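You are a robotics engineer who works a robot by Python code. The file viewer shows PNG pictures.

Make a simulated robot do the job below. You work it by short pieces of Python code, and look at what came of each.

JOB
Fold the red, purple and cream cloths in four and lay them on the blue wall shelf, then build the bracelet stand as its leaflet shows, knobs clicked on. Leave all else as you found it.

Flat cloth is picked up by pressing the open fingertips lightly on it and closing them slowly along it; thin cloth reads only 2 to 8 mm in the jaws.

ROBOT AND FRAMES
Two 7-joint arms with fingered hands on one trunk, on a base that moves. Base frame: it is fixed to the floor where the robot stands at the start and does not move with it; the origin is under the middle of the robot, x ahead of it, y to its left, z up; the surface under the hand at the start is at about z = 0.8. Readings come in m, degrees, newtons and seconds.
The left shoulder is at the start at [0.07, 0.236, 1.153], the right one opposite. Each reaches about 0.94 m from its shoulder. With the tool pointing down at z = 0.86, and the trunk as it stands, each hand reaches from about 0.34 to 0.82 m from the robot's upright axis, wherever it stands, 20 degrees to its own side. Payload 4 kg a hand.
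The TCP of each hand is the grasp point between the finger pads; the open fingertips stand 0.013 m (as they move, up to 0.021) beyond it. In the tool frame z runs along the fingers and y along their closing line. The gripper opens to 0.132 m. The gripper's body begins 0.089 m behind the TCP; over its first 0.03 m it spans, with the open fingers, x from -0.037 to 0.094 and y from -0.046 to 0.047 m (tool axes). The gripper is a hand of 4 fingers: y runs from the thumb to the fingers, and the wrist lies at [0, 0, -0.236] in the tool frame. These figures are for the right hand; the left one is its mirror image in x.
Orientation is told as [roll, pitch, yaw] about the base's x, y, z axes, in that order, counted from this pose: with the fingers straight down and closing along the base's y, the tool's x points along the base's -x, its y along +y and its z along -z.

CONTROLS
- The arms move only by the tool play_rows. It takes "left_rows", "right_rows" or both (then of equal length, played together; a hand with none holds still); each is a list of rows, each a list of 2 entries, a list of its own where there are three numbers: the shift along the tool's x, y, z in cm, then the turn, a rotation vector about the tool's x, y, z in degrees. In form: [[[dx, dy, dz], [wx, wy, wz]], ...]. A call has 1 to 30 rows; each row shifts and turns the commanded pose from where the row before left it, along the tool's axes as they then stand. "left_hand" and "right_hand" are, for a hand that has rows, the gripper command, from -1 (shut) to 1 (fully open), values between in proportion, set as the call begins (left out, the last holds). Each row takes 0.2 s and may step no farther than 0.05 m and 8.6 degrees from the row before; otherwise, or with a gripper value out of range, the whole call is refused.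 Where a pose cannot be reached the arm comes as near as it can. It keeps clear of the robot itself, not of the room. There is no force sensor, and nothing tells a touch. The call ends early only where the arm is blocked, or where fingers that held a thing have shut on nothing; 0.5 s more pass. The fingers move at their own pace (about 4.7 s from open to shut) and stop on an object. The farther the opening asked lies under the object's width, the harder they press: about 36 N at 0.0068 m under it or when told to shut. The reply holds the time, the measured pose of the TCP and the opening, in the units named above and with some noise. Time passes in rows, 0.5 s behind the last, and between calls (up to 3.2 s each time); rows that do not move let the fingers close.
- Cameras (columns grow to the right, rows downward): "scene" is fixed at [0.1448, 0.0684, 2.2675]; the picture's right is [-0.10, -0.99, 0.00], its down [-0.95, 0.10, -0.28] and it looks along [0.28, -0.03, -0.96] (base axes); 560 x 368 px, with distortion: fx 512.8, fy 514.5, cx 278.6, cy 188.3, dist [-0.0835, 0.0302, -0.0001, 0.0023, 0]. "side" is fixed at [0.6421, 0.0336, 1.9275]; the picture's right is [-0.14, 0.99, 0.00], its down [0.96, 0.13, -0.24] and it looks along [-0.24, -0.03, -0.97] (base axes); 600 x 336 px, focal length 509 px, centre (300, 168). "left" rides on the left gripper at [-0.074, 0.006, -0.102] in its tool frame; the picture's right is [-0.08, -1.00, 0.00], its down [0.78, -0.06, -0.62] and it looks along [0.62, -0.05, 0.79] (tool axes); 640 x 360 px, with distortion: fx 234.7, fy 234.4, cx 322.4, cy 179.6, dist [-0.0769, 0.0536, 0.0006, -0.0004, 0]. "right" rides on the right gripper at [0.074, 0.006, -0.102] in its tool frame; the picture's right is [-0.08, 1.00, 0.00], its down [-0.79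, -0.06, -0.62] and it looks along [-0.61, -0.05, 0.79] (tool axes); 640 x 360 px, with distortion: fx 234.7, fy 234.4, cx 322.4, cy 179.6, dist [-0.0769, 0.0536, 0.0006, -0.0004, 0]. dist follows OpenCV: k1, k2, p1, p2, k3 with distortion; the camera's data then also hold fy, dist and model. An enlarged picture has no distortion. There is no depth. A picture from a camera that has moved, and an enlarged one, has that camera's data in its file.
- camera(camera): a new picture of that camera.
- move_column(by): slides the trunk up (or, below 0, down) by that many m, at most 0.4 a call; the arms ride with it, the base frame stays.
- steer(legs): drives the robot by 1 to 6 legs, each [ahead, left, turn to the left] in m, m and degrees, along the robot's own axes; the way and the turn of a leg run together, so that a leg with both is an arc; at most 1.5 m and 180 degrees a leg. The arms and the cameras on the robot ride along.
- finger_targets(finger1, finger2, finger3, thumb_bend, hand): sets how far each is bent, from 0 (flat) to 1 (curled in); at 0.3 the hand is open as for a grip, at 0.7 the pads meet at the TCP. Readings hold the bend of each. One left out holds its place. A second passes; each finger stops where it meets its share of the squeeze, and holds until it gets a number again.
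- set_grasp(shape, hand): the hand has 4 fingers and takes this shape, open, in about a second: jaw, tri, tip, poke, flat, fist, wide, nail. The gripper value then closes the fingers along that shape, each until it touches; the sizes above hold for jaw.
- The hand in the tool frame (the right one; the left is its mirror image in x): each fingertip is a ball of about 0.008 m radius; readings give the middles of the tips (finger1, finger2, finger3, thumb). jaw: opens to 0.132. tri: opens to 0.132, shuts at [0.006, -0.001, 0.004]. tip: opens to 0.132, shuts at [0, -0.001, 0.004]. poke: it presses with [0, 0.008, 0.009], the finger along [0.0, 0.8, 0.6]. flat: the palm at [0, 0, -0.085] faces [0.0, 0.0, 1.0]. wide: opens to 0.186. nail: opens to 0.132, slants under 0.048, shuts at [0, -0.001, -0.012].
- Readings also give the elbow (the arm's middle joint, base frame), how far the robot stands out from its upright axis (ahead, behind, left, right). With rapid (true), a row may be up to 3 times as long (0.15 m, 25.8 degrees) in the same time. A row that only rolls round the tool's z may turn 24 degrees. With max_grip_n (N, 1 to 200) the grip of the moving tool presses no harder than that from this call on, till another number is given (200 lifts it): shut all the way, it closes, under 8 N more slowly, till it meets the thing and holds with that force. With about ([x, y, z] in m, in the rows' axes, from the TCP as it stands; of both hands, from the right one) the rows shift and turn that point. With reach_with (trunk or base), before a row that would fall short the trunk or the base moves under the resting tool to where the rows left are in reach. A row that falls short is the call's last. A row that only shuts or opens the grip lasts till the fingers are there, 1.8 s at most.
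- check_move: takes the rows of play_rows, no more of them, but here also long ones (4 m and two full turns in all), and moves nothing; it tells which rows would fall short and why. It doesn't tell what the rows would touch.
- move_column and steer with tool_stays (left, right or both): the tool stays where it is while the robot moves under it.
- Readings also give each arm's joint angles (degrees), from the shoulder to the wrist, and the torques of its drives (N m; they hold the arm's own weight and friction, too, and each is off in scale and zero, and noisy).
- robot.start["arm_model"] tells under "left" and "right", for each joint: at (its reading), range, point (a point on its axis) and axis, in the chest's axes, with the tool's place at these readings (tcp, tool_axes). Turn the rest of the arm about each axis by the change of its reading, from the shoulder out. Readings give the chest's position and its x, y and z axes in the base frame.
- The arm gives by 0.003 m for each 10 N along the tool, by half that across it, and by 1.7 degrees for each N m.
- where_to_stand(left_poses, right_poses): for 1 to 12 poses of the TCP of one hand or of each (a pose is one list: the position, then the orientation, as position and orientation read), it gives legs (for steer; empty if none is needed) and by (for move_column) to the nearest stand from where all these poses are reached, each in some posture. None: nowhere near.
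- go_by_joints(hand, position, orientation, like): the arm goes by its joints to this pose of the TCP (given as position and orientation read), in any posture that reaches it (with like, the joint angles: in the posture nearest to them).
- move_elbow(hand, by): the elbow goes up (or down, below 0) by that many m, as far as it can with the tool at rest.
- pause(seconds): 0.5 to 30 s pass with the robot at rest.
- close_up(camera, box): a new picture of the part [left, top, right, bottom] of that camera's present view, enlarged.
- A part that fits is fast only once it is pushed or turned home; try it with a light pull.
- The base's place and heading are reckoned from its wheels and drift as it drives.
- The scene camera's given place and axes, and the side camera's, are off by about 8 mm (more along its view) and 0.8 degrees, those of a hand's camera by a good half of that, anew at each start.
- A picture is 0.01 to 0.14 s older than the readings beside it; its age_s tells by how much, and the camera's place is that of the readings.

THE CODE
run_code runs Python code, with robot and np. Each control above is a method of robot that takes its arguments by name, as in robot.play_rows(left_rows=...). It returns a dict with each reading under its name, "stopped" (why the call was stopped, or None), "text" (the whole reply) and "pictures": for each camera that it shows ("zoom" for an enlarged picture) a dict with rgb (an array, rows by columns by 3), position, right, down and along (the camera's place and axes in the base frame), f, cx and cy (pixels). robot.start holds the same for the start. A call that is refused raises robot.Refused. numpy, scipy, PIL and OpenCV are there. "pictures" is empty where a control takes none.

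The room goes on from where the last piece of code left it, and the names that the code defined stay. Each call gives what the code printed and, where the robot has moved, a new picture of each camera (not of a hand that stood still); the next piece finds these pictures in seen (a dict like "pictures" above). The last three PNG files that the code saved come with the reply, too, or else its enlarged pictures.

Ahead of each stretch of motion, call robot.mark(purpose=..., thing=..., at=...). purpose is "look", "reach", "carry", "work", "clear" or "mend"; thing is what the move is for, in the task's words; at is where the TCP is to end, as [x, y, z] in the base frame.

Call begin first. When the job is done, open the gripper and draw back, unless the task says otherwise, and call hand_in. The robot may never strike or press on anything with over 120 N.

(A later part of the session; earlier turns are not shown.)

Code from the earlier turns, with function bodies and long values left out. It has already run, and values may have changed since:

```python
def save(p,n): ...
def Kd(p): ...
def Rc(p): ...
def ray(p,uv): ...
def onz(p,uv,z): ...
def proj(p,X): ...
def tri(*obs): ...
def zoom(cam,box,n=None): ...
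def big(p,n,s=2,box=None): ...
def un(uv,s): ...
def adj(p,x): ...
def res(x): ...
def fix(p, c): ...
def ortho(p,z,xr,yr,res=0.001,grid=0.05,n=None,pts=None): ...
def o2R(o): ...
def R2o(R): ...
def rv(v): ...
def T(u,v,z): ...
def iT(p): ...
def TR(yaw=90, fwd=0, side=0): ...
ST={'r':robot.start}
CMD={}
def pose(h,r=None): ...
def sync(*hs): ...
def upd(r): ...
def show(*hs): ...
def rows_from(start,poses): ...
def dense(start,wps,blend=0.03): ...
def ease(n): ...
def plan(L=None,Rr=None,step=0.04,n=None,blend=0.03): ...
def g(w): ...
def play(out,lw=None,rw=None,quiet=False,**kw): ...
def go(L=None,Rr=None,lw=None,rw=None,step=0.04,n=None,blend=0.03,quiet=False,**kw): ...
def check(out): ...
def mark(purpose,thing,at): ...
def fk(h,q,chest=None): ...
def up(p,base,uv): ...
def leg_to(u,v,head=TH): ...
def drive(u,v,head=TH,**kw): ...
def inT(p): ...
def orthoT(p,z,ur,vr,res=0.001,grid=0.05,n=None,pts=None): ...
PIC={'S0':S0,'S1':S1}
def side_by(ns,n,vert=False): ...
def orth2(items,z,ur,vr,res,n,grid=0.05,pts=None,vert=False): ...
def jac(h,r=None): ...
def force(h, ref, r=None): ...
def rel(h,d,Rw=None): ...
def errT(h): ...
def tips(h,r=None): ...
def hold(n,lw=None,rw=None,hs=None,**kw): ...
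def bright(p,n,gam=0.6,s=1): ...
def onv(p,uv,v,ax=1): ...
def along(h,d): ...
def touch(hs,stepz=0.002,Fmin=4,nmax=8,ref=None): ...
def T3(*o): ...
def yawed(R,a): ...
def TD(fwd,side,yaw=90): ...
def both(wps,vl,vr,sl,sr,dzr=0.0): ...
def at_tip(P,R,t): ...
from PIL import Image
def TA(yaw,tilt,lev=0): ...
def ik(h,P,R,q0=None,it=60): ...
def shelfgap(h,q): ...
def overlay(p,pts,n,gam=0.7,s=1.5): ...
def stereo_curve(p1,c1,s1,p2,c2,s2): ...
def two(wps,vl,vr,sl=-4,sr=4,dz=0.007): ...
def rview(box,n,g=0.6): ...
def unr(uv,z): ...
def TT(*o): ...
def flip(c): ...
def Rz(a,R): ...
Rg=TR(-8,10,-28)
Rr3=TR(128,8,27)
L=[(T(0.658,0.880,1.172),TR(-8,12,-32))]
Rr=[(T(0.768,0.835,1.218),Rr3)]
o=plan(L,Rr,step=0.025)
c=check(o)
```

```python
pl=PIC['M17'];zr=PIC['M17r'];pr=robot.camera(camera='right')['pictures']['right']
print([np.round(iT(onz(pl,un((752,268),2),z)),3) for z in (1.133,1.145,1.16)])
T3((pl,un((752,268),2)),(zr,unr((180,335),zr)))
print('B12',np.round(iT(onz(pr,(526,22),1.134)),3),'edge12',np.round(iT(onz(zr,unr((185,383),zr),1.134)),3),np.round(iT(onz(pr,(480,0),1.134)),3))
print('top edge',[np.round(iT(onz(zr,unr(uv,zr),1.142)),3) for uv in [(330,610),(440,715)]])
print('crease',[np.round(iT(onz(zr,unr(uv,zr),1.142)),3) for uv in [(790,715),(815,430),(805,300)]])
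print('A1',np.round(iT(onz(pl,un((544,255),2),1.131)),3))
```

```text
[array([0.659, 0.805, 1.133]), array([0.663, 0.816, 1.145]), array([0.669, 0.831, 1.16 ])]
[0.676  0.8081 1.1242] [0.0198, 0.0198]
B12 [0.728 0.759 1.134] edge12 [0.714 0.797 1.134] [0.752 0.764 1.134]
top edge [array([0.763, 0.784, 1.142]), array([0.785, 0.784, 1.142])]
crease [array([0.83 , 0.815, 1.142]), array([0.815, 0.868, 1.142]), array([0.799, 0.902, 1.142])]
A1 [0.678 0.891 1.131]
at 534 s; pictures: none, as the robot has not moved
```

```python
L=[(T(0.692,0.878,1.172),TR(0,12,-30))];Rr=[(T(0.755,0.808,1.218),TR(122,6,30))]
o=plan(L,Rr,step=0.015)
c=check(o);print(len(o['left']))
if c.startswith('every'):
    play(o)
    PIC['M18']=robot.camera(camera='left')['pictures']['left'];bright(PIC['M18'],'z2.png',0.8,2)
    PIC['M18r']=robot.camera(camera='right')['pictures']['right'];Image.fromarray((255*(PIC['M18r']['rgb']/255.)**0.6).astype('u1')[::-1,::-1]).resize((1280,720),Image.LANCZOS).save('z1.png')
```

```text
every row is in reach
left fingertips at the last pose, as now bent (base frame): [[0.596, 1.027, 1.134], [0.582, 0.958, 1.163], [0.552, 1.016, 1.126], [0.583, 0.947, 1.173]]
right fingertips at the last pose, as now bent (base frame): [[0.605, 0.842, 1.179], [0.647, 0.896, 1.21], [0.571, 0.868, 1.197], [0.66, 0.903, 1.219]]
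5
left t=535.6 uvz [0.6933 0.8785 1.1723] err mm [1.3 0.5 0.3] deg [-0.2 -0.2 -0.2] w 0.0 q [110.2, 57.6, -119.6, 97.6, -45.7, 22.5, -130.3] elb [0.3613 1.1455 1.5029]
right t=535.6 uvz [0.7559 0.8099 1.2186] err mm [0.9 1.9 0.6] deg [-0.  -0.1  0.1] w 0.0 q [105.0, -5.0, -113.3, 55.4, -43.5, 31.2, -43.5] elb [0.4953 0.4551 1.5221]
at 537 s; pictures: scene, right, left, side, z2.png, z1.png
```

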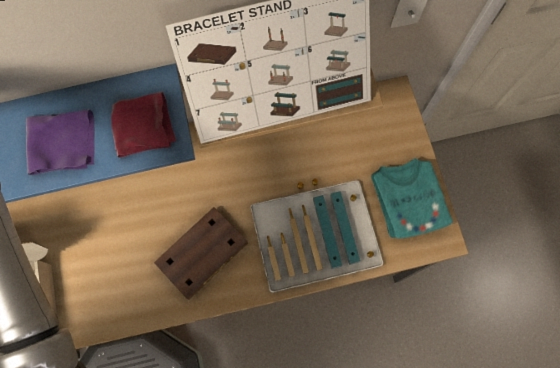

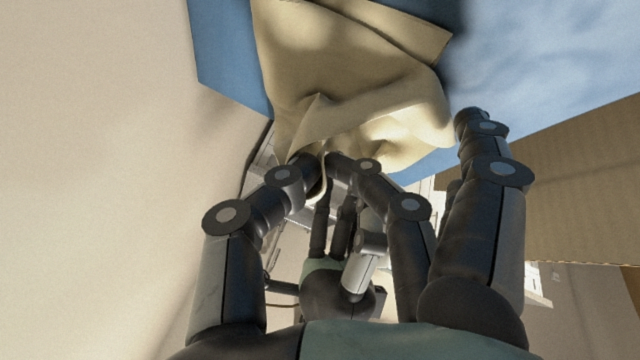

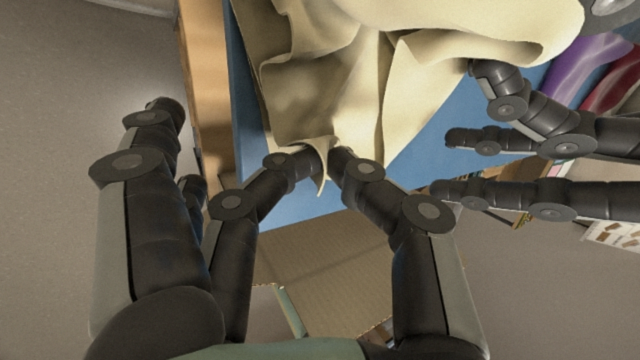

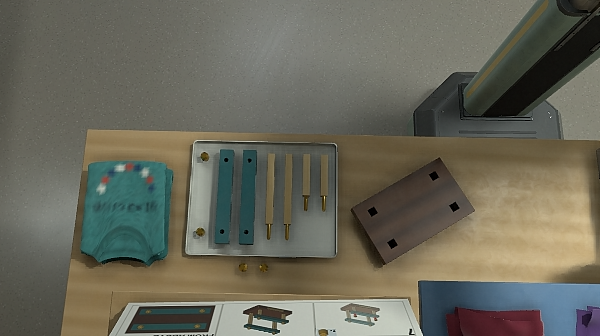

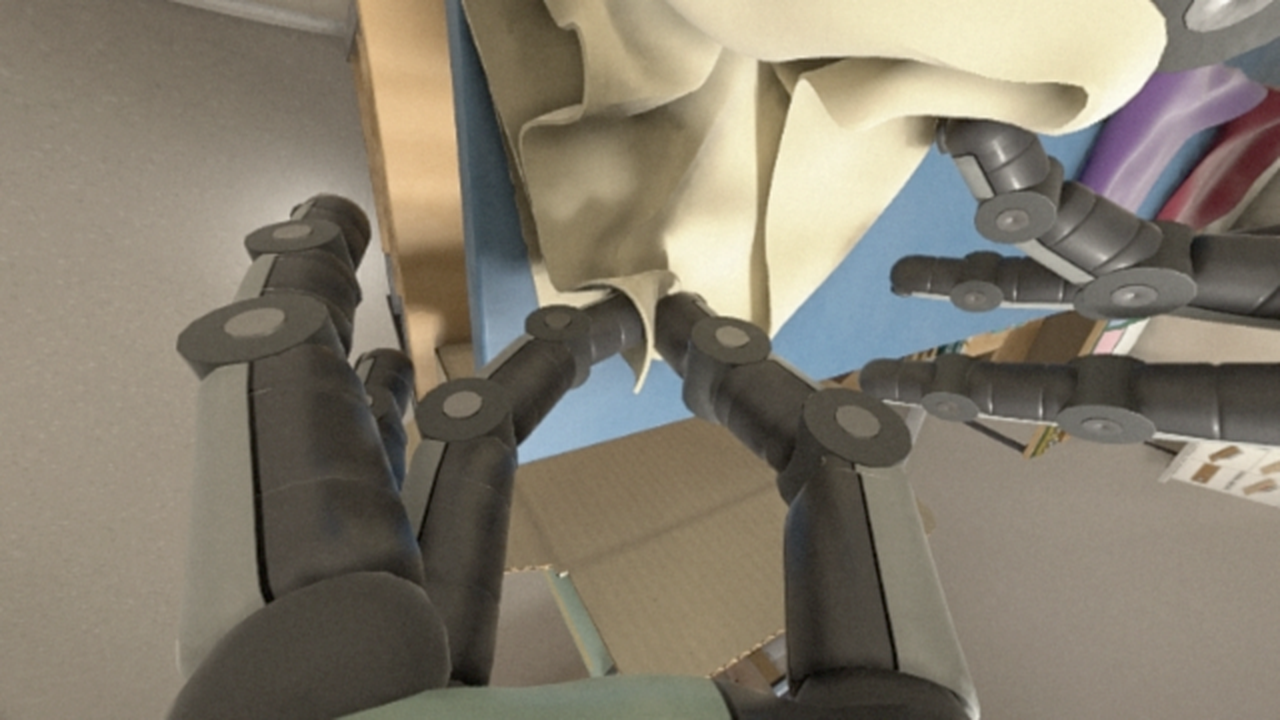

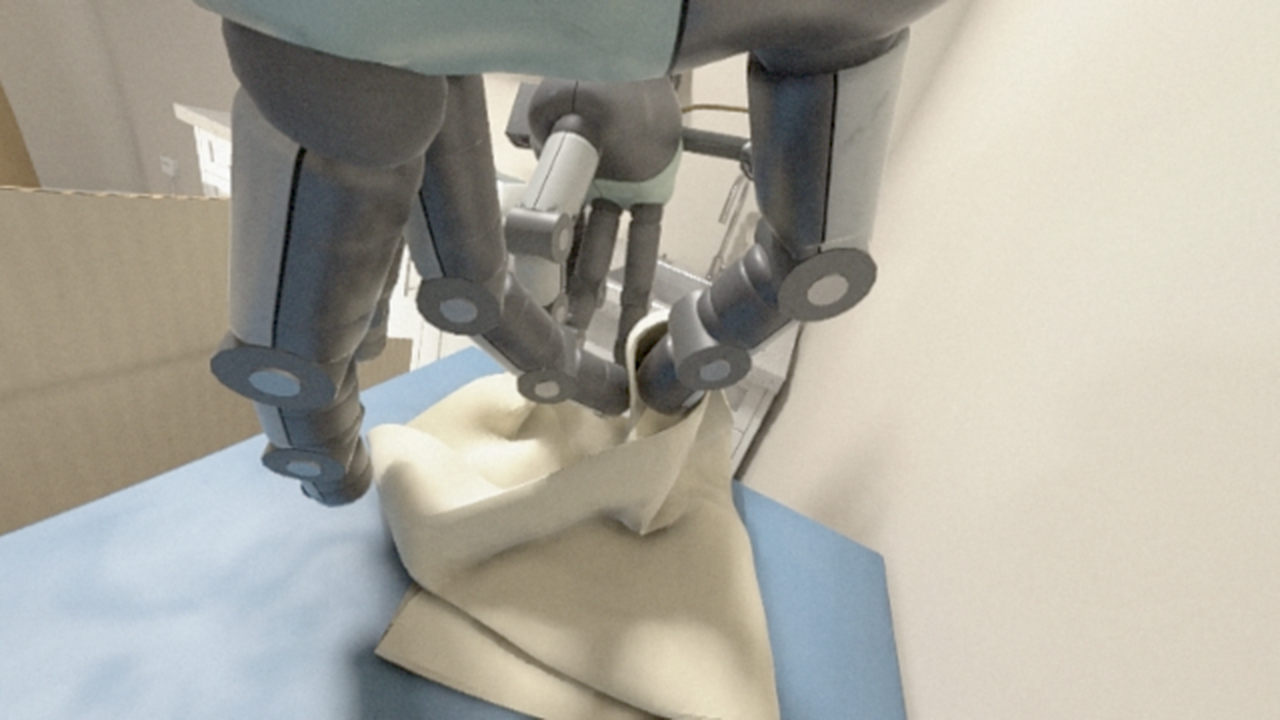

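```python
L=[(T(0.69,0.89,1.26),TR(0,12,-25)),(T(0.70,0.905,1.35),TR(0,15,-15)),(T(0.70,0.915,1.445),TR(0,20,-10))]
Rr=[(T(0.76,0.765,1.285),TR(90,6,28)),(T(0.74,0.715,1.36),TR(45,8,24)),(T(0.70,0.68,1.45),TR(0,10,20))]
o=plan(L,Rr,step=0.04)
print(len(o['left']))
c=check(o)
for a,b in zip(o['left'],o['right']): print(np.round(iT(a[0]),3),np.round(iT(b[0]),3),round(np.linalg.norm(a[0]-b[0]),3))
```

```text
20
every row is in reach
left fingertips at the last pose, as now bent (base frame): [[0.597, 1.074, 1.436], [0.586, 0.999, 1.437], [0.555, 1.065, 1.42], [0.587, 0.984, 1.443]]
right fingertips at the last pose, as now bent (base frame): [[0.581, 0.834, 1.469], [0.613, 0.769, 1.446], [0.625, 0.842, 1.482], [0.614, 0.752, 1.443]]
[0.692 0.879 1.177] [0.755 0.805 1.223] 0.108
[0.692 0.88  1.189] [0.756 0.798 1.233] 0.114
[0.691 0.882 1.204] [0.757 0.789 1.247] 0.122
[0.691 0.884 1.219] [0.758 0.78  1.261] 0.131
[0.691 0.886 1.234] [0.759 0.771 1.275] 0.141
[0.69  0.888 1.249] [0.759 0.763 1.288] 0.149
[0.691 0.891 1.264] [0.756 0.755 1.3  ] 0.155
[0.692 0.893 1.279] [0.753 0.748 1.311] 0.161
[0.694 0.896 1.293] [0.75  0.74  1.322] 0.168
[0.695 0.898 1.308] [0.747 0.733 1.333] 0.175
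[0.697 0.901 1.323] [0.744 0.725 1.344] 0.183
[0.699 0.903 1.338] [0.741 0.718 1.356] 0.191
[0.7   0.905 1.353] [0.736 0.712 1.368] 0.197
[0.7   0.907 1.368] [0.73  0.707 1.381] 0.203
[0.7   0.908 1.383] [0.724 0.701 1.395] 0.209
[0.7   0.91  1.398] [0.719 0.696 1.408] 0.215
[0.7   0.912 1.413] [0.713 0.691 1.422] 0.221
[0.7   0.913 1.428] [0.707 0.686 1.435] 0.228
[0.7   0.914 1.44 ] [0.702 0.682 1.445] 0.233
[0.7   0.915 1.445] [0.7  0.68 1.45] 0.235
at 538 s; pictures: scene, side
```

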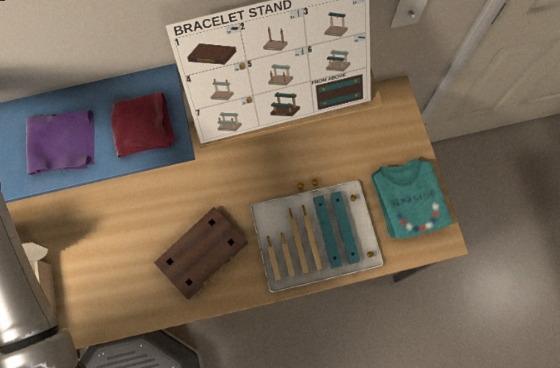

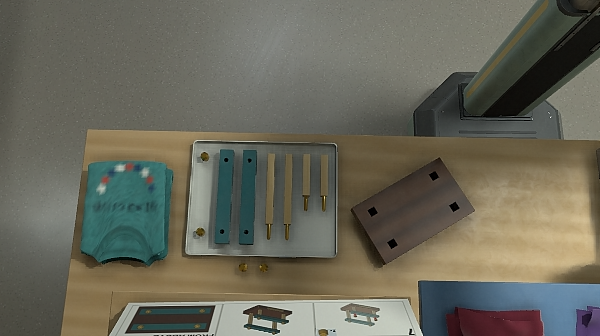

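```python
mark('mend','cream cloth',L[-1][0])
play(o)
hold(3,hs=['left','right'],quiet=True)
PIC['M19']=robot.camera(camera='left')['pictures']['left'];bright(PIC['M19'],'z2.png',0.8,2)
PIC['M19r']=robot.camera(camera='right')['pictures']['right'];bright(PIC['M19r'],'z1.png',0.8,2)
```

```text
left t=542.8 uvz [0.7016 0.9148 1.4448] err mm [ 1.6 -0.2 -0.2] deg [ 0.2  0.2 -0. ] w 0.0 q [145.0, 42.0, -123.6, 88.8, -74.7, 32.1, -132.3] elb [0.332  1.0796 1.6609]
right t=542.8 uvz [0.7009 0.6806 1.4505] err mm [0.9 0.6 0.5] deg [ 0.  -0.1  0.1] w 0.0 q [130.8, 8.4, -105.0, 69.1, -70.5, 40.2, 72.5] elb [0.4288 0.3745 1.666 ]
at 544 s; pictures: scene, right, left, side, z2.png, z1.png
```

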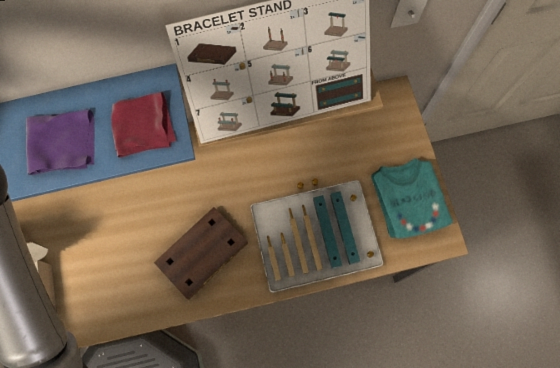

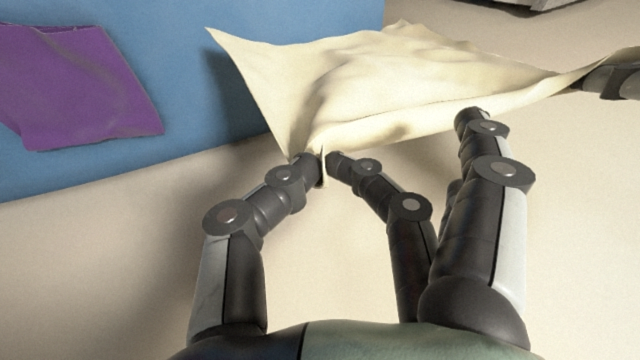

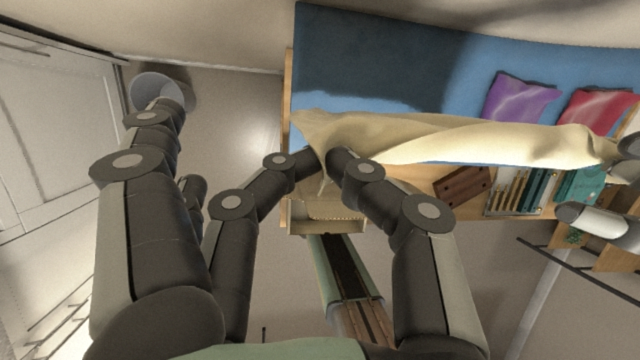

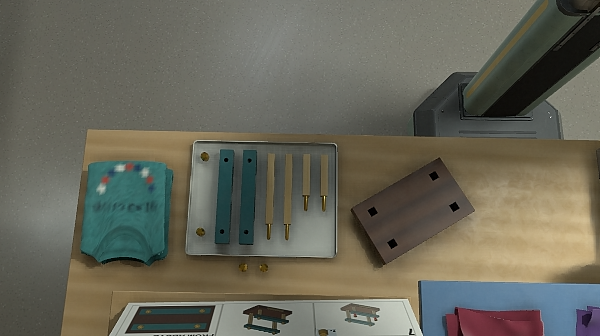

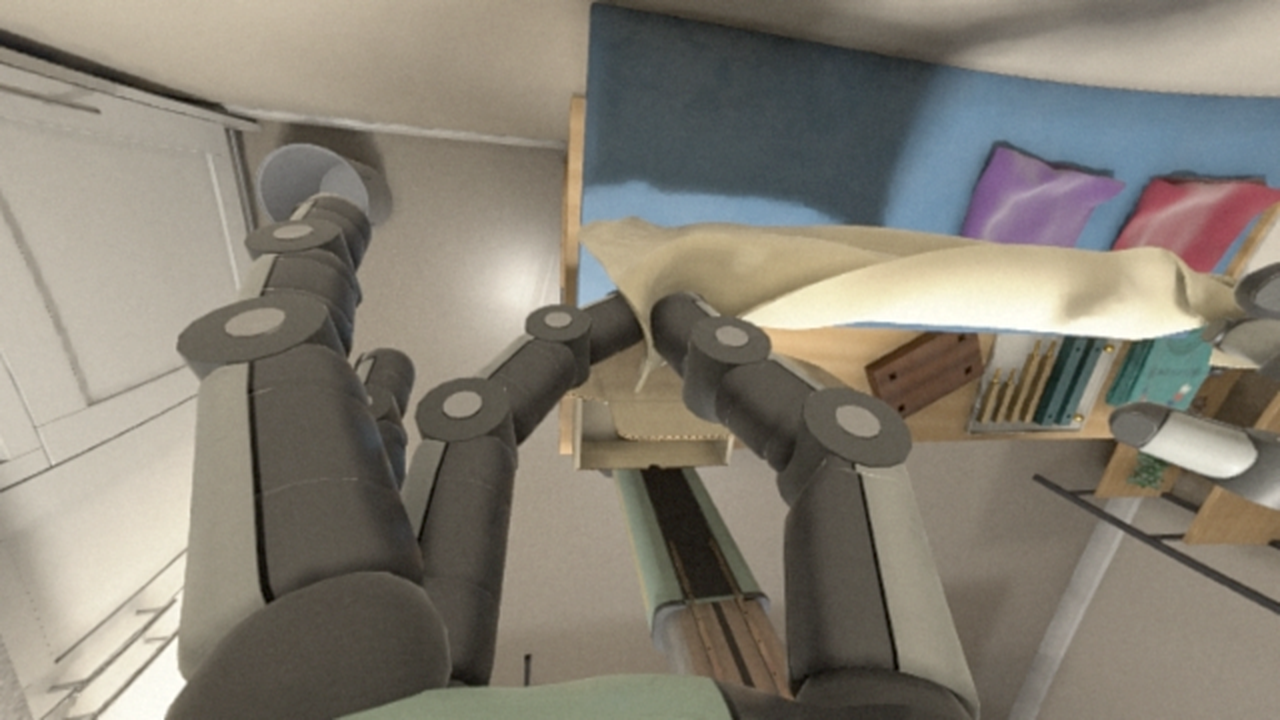

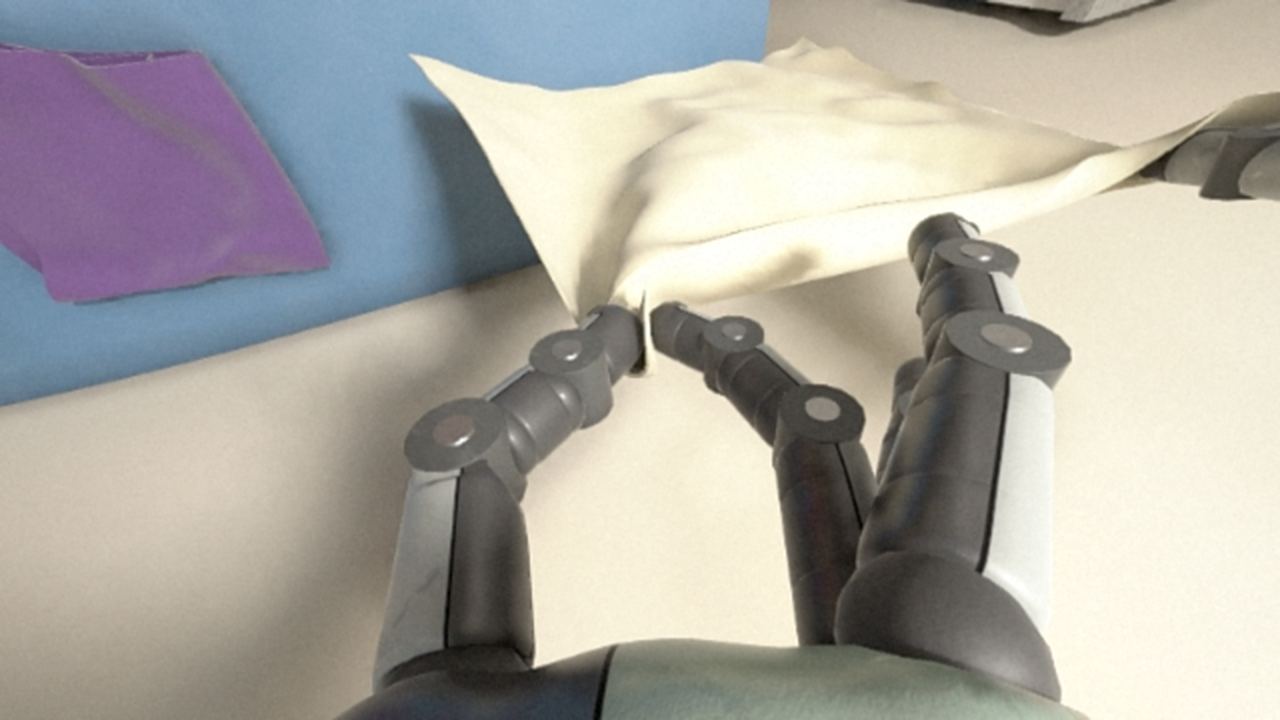

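```python
pl=PIC['M19'];pr=PIC['M19r']
zr=zoom('right',[190,0,560,170]);bright(zr,'z1.png',1.6,2)
zl=zoom('left',[280,85,480,185]);bright(zl,'z2.png',1.0,2)
for nm,uv in [('BR',(412,55)),('BL',(803,40)),('mid',(570,92)),('mid2',(720,62))]:
    print(nm,[np.round(iT(onz(pr,un(uv,2),z)),3) for z in (1.14,1.16,1.18)])
print('L',[np.round(iT(onz(pl,un((582,235),2),z)),3) for z in (1.14,1.16,1.18,1.25,1.35)])
print('shelf end',np.round(iT(onz(pl,un((583,180),2),1.128)),3),np.round(iT(onz(pl,un((592,3),2),1.128)),3),np.round(iT(onz(pr,un((770,20),2),1.133)),3))
print('purple',np.round(iT(onz(pr,un((203,52),2),1.137)),3),np.round(iT(onz(pr,un((328,265),2),1.137)),3))
```

```text
BR [array([0.69 , 0.631, 1.14 ]), array([0.686, 0.632, 1.16 ]), array([0.682, 0.633, 1.18 ])]
BL [array([0.729, 0.944, 1.14 ]), array([0.723, 0.929, 1.16 ]), array([0.717, 0.914, 1.18 ])]
mid [array([0.733, 0.733, 1.14 ]), array([0.727, 0.729, 1.16 ]), array([0.72 , 0.725, 1.18 ])]
mid2 [array([0.733, 0.864, 1.14 ]), array([0.727, 0.853, 1.16 ]), array([0.721, 0.843, 1.18 ])]
L [array([0.708, 0.911, 1.14 ]), array([0.71 , 0.913, 1.16 ]), array([0.711, 0.914, 1.18 ]), array([0.716, 0.919, 1.25 ]), array([0.723, 0.926, 1.35 ])]
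shelf end [0.755 0.911 1.128] [0.889 0.909 1.128] [0.712 0.913 1.133]
purple [0.675 0.519 1.137] [0.823 0.504 1.137]
at 544 s; pictures: z1.png, z2.png
```

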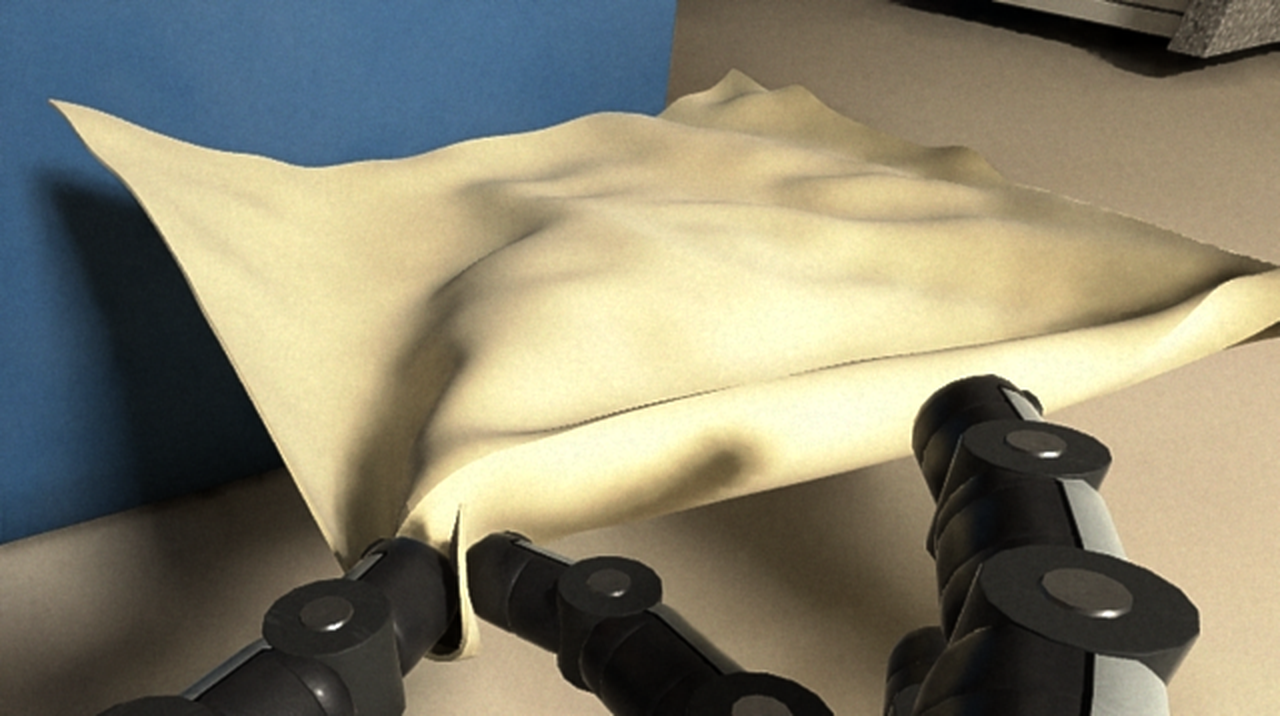

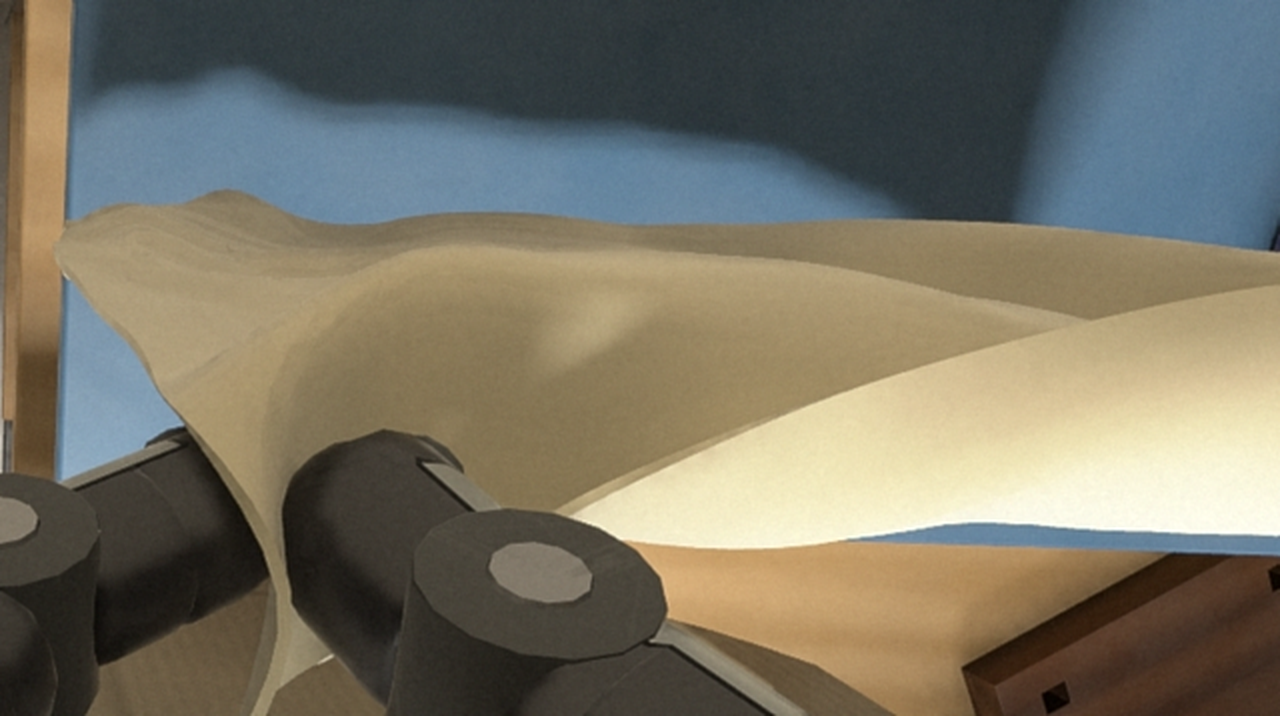

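```python
L=[(T(0.655,0.928,1.44),TR(0,5,-10))]
Rr=[(T(0.655,0.672,1.445),TR(0,-22,20))]
o=plan(L,Rr,step=0.025)
print(len(o['left']))
c=check(o)
if c.startswith('every'):
    mark('mend','cream cloth',L[-1][0])
    ref=ST['r']
    play(o)
    PIC['M20']=robot.camera(camera='left')['pictures']['left'];bright(PIC['M20'],'z2.png',1.0,2)
    PIC['M20r']=robot.camera(camera='right')['pictures']['right'];bright(PIC['M20r'],'z1.png',1.4,2)
```

```text
10
every row is in reach
left fingertips at the last pose, as now bent (base frame): [[0.551, 1.08, 1.424], [0.538, 1.006, 1.432], [0.506, 1.073, 1.421], [0.539, 0.992, 1.437]]
right fingertips at the last pose, as now bent (base frame): [[0.537, 0.816, 1.476], [0.565, 0.756, 1.441], [0.579, 0.833, 1.465], [0.568, 0.739, 1.438]]
left t=546.3 uvz [0.6562 0.9279 1.4397] err mm [ 1.2 -0.1 -0.3] deg [ 0.1  0.  -0.2] w 0.0 q [150.1, 33.1, -139.0, 82.4, -77.7, 52.5, -142.1] elb [0.331  1.0384 1.6951]
right t=546.3 uvz [0.6554 0.6724 1.4452] err mm [0.4 0.4 0.2] deg [-0.  -0.  -0.2] w 0.0 q [133.1, -8.9, -142.3, 48.7, -50.6, 98.9, 69.9] elb [0.4253 0.4687 1.6588]
at 547 s; pictures: scene, right, left, side, z2.png, z1.png
```

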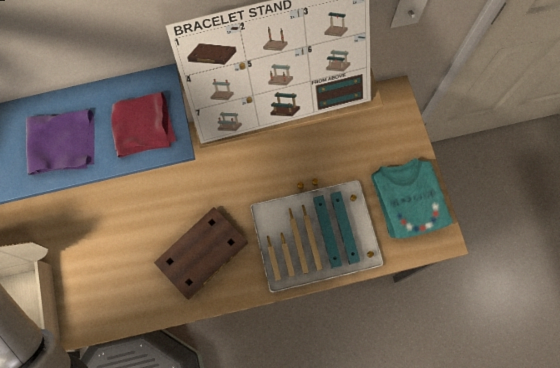

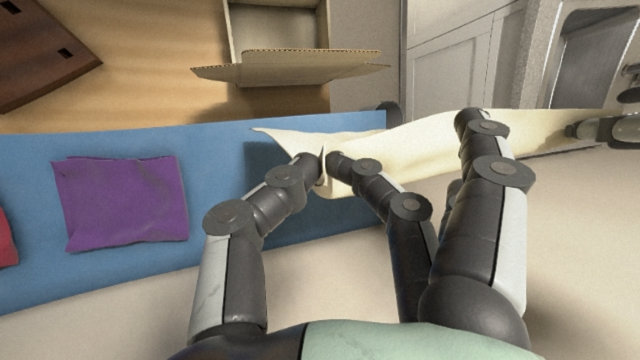

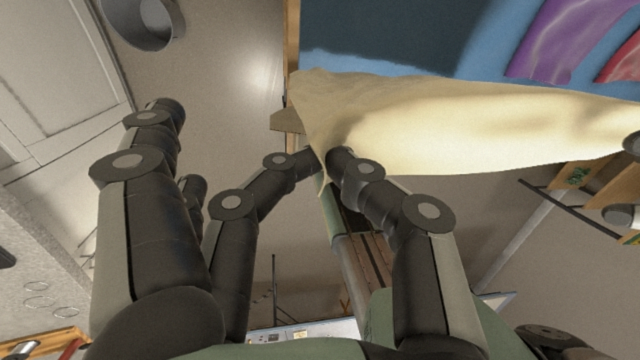

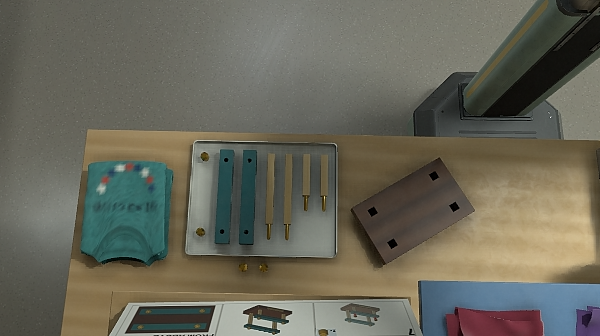

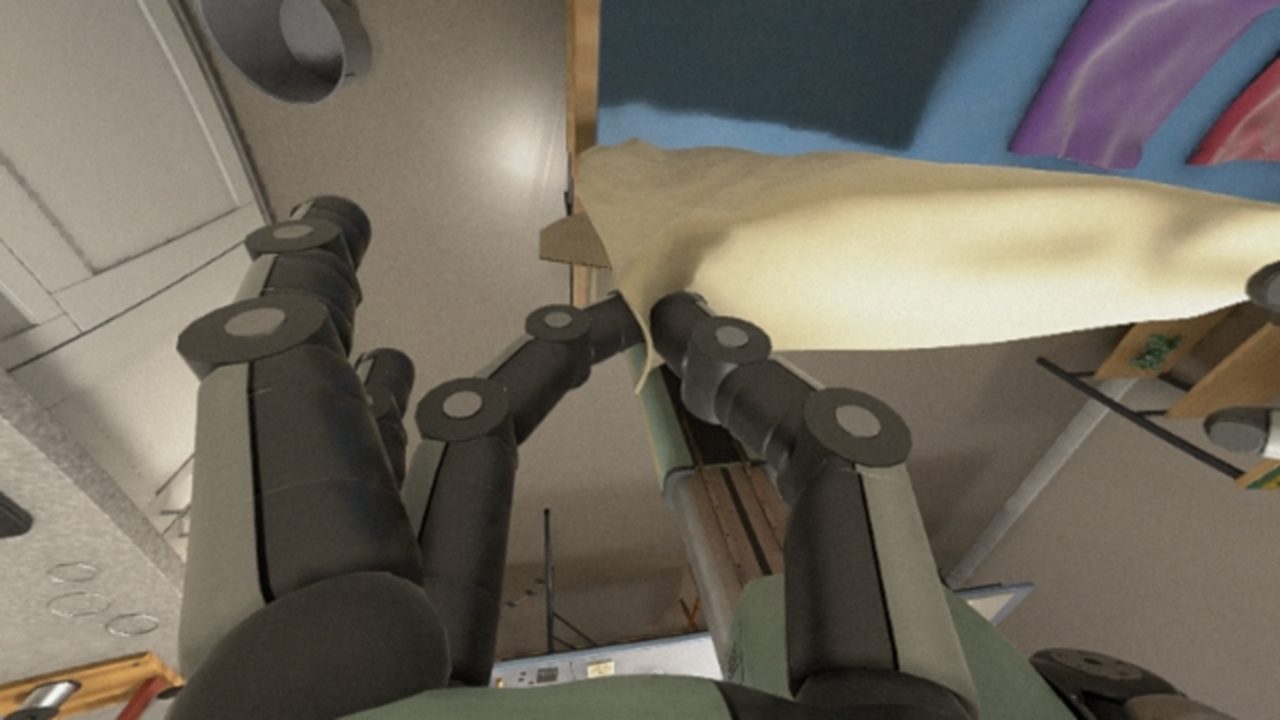

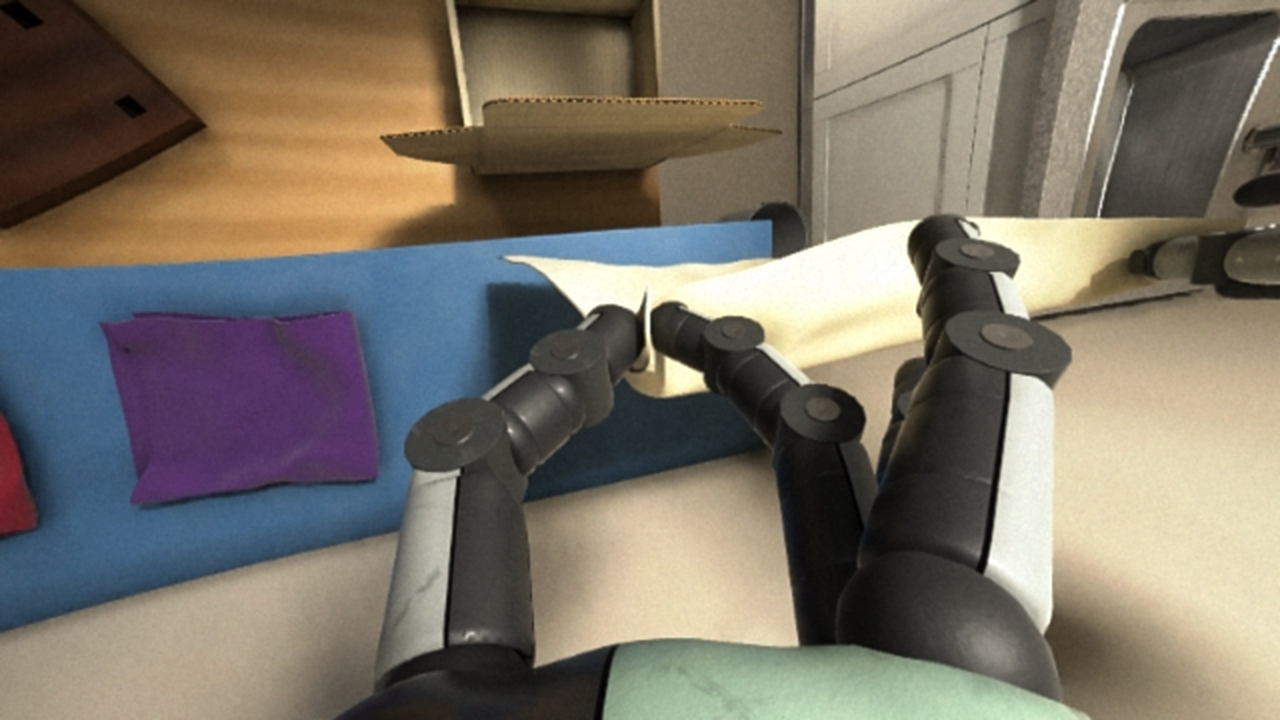

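```python
pr=PIC['M20r'];pl=PIC['M20']
print('BR',[np.round(iT(onz(pr,un((503,257),2),z)),3) for z in (1.15,1.16,1.17)],'BL',[np.round(iT(onz(pl,un((575,185),2),z)),3) for z in (1.16,1.2)])
W=[(0.668,1.415,8,-20),(0.712,1.372,12,-15),(0.755,1.33,16,-10),(0.786,1.298,18,-5)]
L=[(T(u,0.936,z),TR(0,fl,-10)) for u,z,fl,fr in W]
Rr=[(T(u,0.680,z+0.005),TR(0,fr,20)) for u,z,fl,fr in W]
o=plan(L,Rr,step=0.02)
print(len(o['left']))
c=check(o)
if c.startswith('every'):
    mark('work','cream cloth',L[-1][0])
    play(o)
    PIC['M21']=robot.camera(camera='left')['pictures']['left'];bright(PIC['M21'],'z2.png',1.0,2)
    PIC['M21r']=robot.camera(camera='right')['pictures']['right'];bright(PIC['M21r'],'z1.png',1.4,2)
```

```text
BR [array([0.641, 0.648, 1.15 ]), array([0.64 , 0.647, 1.16 ]), array([0.64 , 0.647, 1.17 ])] BL [array([0.632, 0.933, 1.16 ]), array([0.641, 0.935, 1.2  ])]
12
every row is in reach
left fingertips at the last pose, as now bent (base frame): [[0.68, 1.105, 1.288], [0.668, 1.031, 1.291], [0.637, 1.096, 1.274], [0.669, 1.016, 1.296]]
right fingertips at the last pose, as now bent (base frame): [[0.666, 0.843, 1.328], [0.696, 0.78, 1.299], [0.71, 0.855, 1.33], [0.699, 0.763, 1.296]]
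left t=550.2 uvz [0.7881 0.9366 1.2979] err mm [ 2.1  0.6 -0.1] deg [ 0.2  0.1 -0.1] w 0.0 q [124.9, 39.2, -125.4, 76.8, -62.4, 25.2, -137.8] elb [0.4041 1.0668 1.593 ]
right t=550.2 uvz [0.7875 0.6814 1.3036] err mm [1.5 1.4 0.6] deg [ 0.1 -0.1  0.2] w 0.0 q [114.1, -11.2, -142.1, 33.9, -41.4, 75.3, 73.6] elb [0.4784 0.4823 1.5599]
at 550 s; pictures: scene, right, left, side, z2.png, z1.png
```

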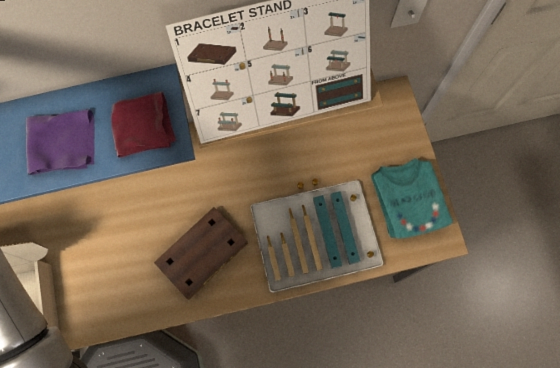

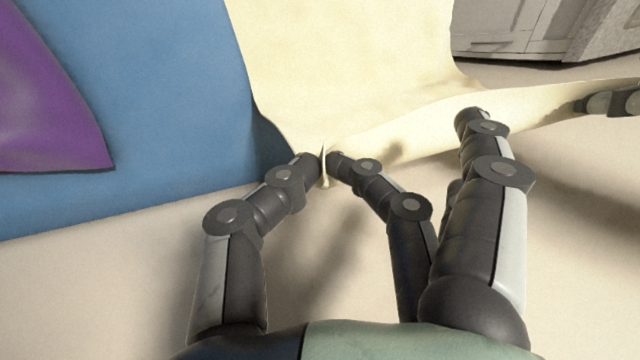

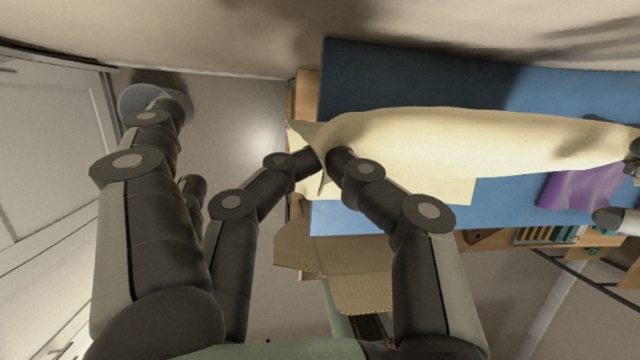

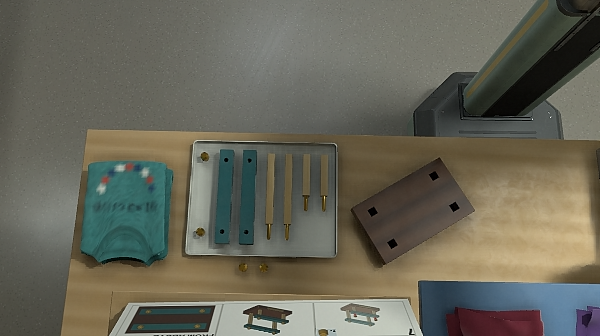

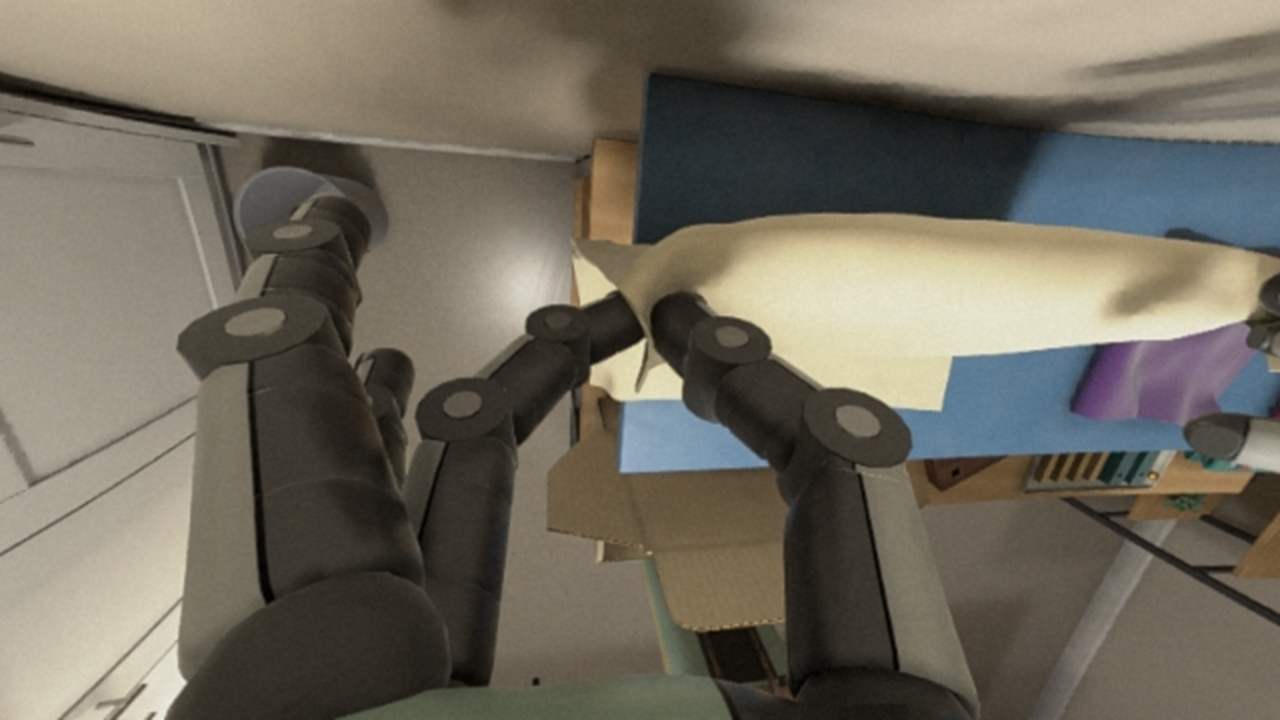

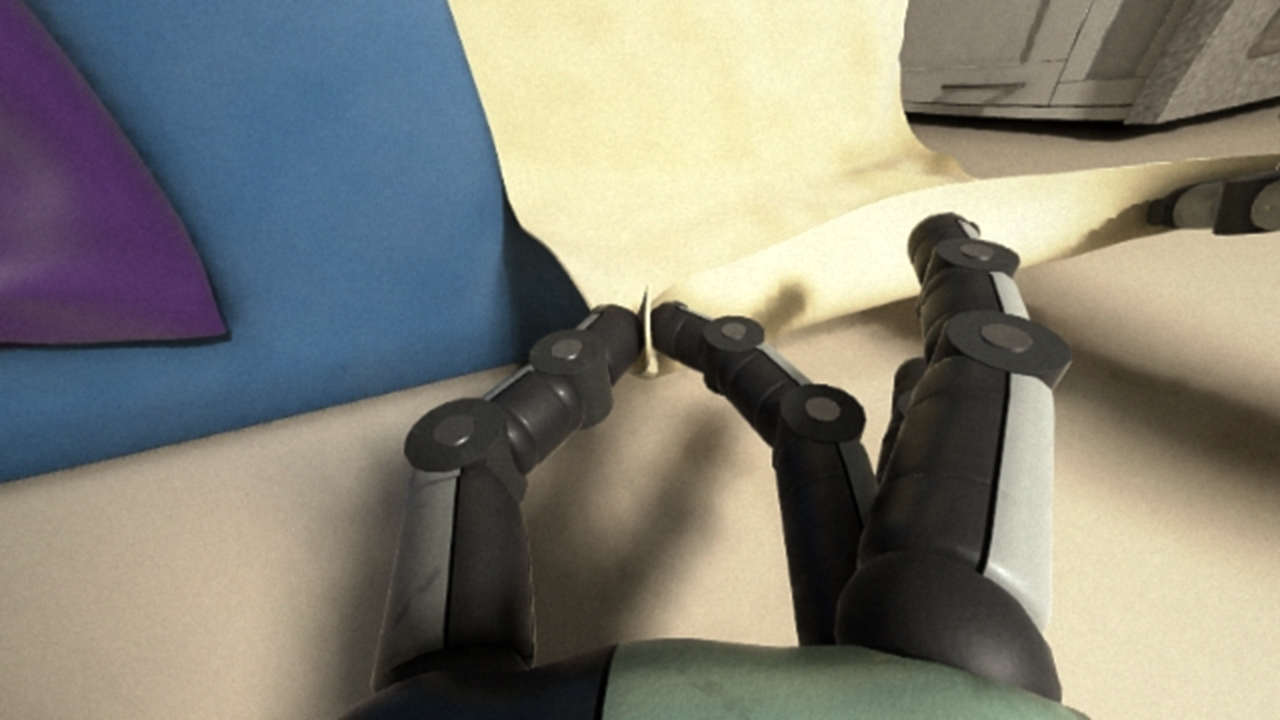

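```python
pl=PIC['M21'];pr=PIC['M21r']
for nm,uv in [('BR',(941,410)),('right edge',(951,358)),('near',(680,399)),('near',(620,402)),('BL',(592,386)),('left',(578,290)),('corner',(620,472)),('cornerfar',(650,74))]:
    print(nm,np.round(iT(onz(pl,un(uv,2),1.130)),3))
for nm,uv in [('r',(450,2)),('r',(490,140)),('r',(520,225)),('l',(906,2)),('l',(905,100))]:
    print(nm,np.round(iT(onz(pr,un(uv,2),1.134)),3))
zl=zoom('left',[270,150,400,240]);bright(zl,'z2.png',1.3,2)
```

```text
BR [0.676 0.646 1.13 ]
right edge [0.722 0.652 1.13 ]
near [0.69  0.872 1.13 ]
near [0.689 0.914 1.13 ]
BL [0.701 0.933 1.13 ]
left [0.765 0.944 1.13 ]
corner [0.633 0.911 1.13 ]
cornerfar [0.888 0.909 1.13 ]
r [0.692 0.657 1.134]
r [0.75  0.66  1.134]
r [0.796 0.666 1.134]
l [0.703 0.916 1.134]
l [0.755 0.931 1.134]
at 550 s; pictures: z2.png
```

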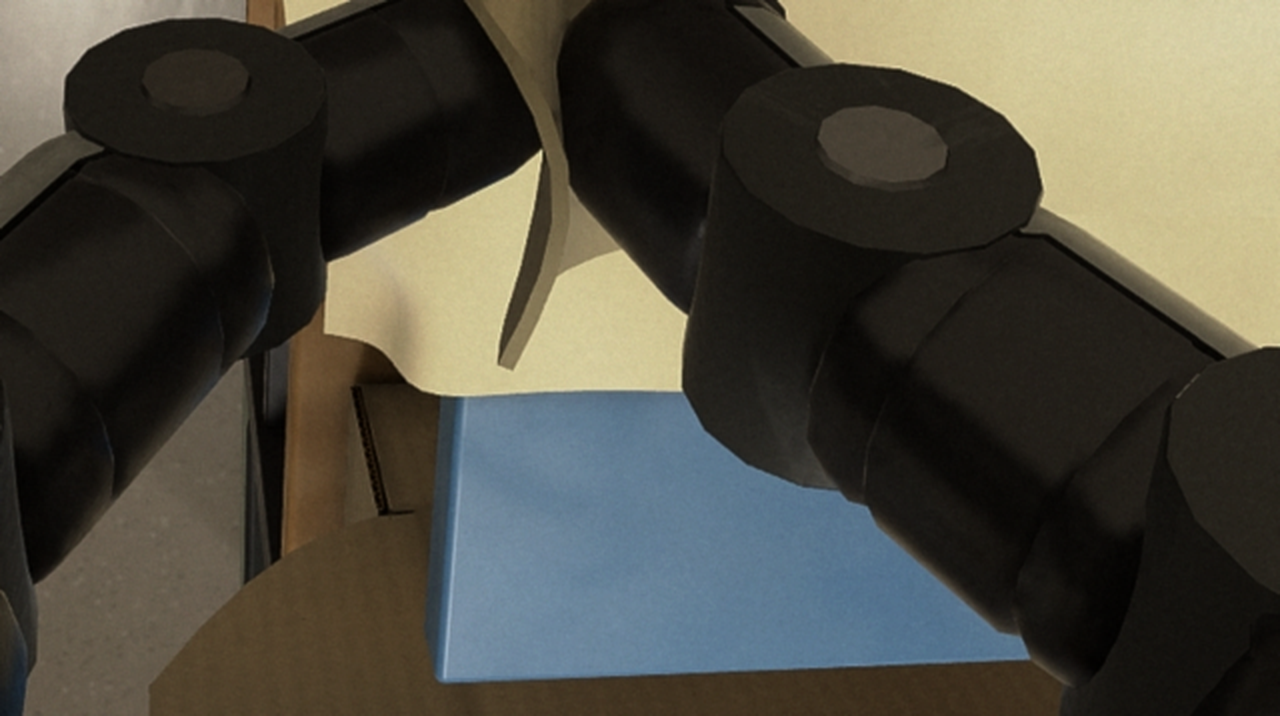

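```python
W=[(0.776,0.932,1.26,16,-8),(0.742,0.926,1.212,13,-12),(0.705,0.922,1.163,10,-15)]
L=[(T(u,v,z),TR(0,fl,-12)) for u,v,z,fl,fr in W]
Rr=[(T(u-0.004*(i+1),v-0.254,z+0.003),TR(0,fr,20)) for i,(u,v,z,fl,fr) in enumerate(W)]
o=plan(L,Rr,step=0.022)
print(len(o['left']))
c=check(o)
if c.startswith('every'):
    mark('work','cream cloth',L[-1][0])
    play(o)
    PIC['M22']=robot.camera(camera='left')['pictures']['left'];bright(PIC['M22'],'z2.png',1.0,2)
    PIC['M22r']=robot.camera(camera='right')['pictures']['right'];bright(PIC['M22r'],'z1.png',1.2,2)
```

```text
10
every row is in reach
left fingertips at the last pose, as now bent (base frame): [[0.602, 1.081, 1.147], [0.589, 1.007, 1.155], [0.557, 1.073, 1.139], [0.59, 0.993, 1.161]]
right fingertips at the last pose, as now bent (base frame): [[0.575, 0.818, 1.195], [0.604, 0.757, 1.162], [0.619, 0.833, 1.189], [0.607, 0.74, 1.159]]
left t=553.5 uvz [0.7067 0.9228 1.163 ] err mm [1.7 0.8 0. ] deg [-0.2 -0.2  0.2] w 0.0 q [115.0, 48.3, -124.9, 92.7, -57.0, 17.0, -132.6] elb [0.3941 1.1093 1.5341]
right t=553.5 uvz [0.6938 0.6699 1.1663] err mm [0.8 1.9 0.3] deg [ 0.2 -0.3 -0.1] w 0.0 q [107.5, 1.5, -128.0, 60.9, -47.1, 54.5, 70.7] elb [0.4977 0.4114 1.5311]
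at 554 s; pictures: scene, right, left, side, z2.png, z1.png
```

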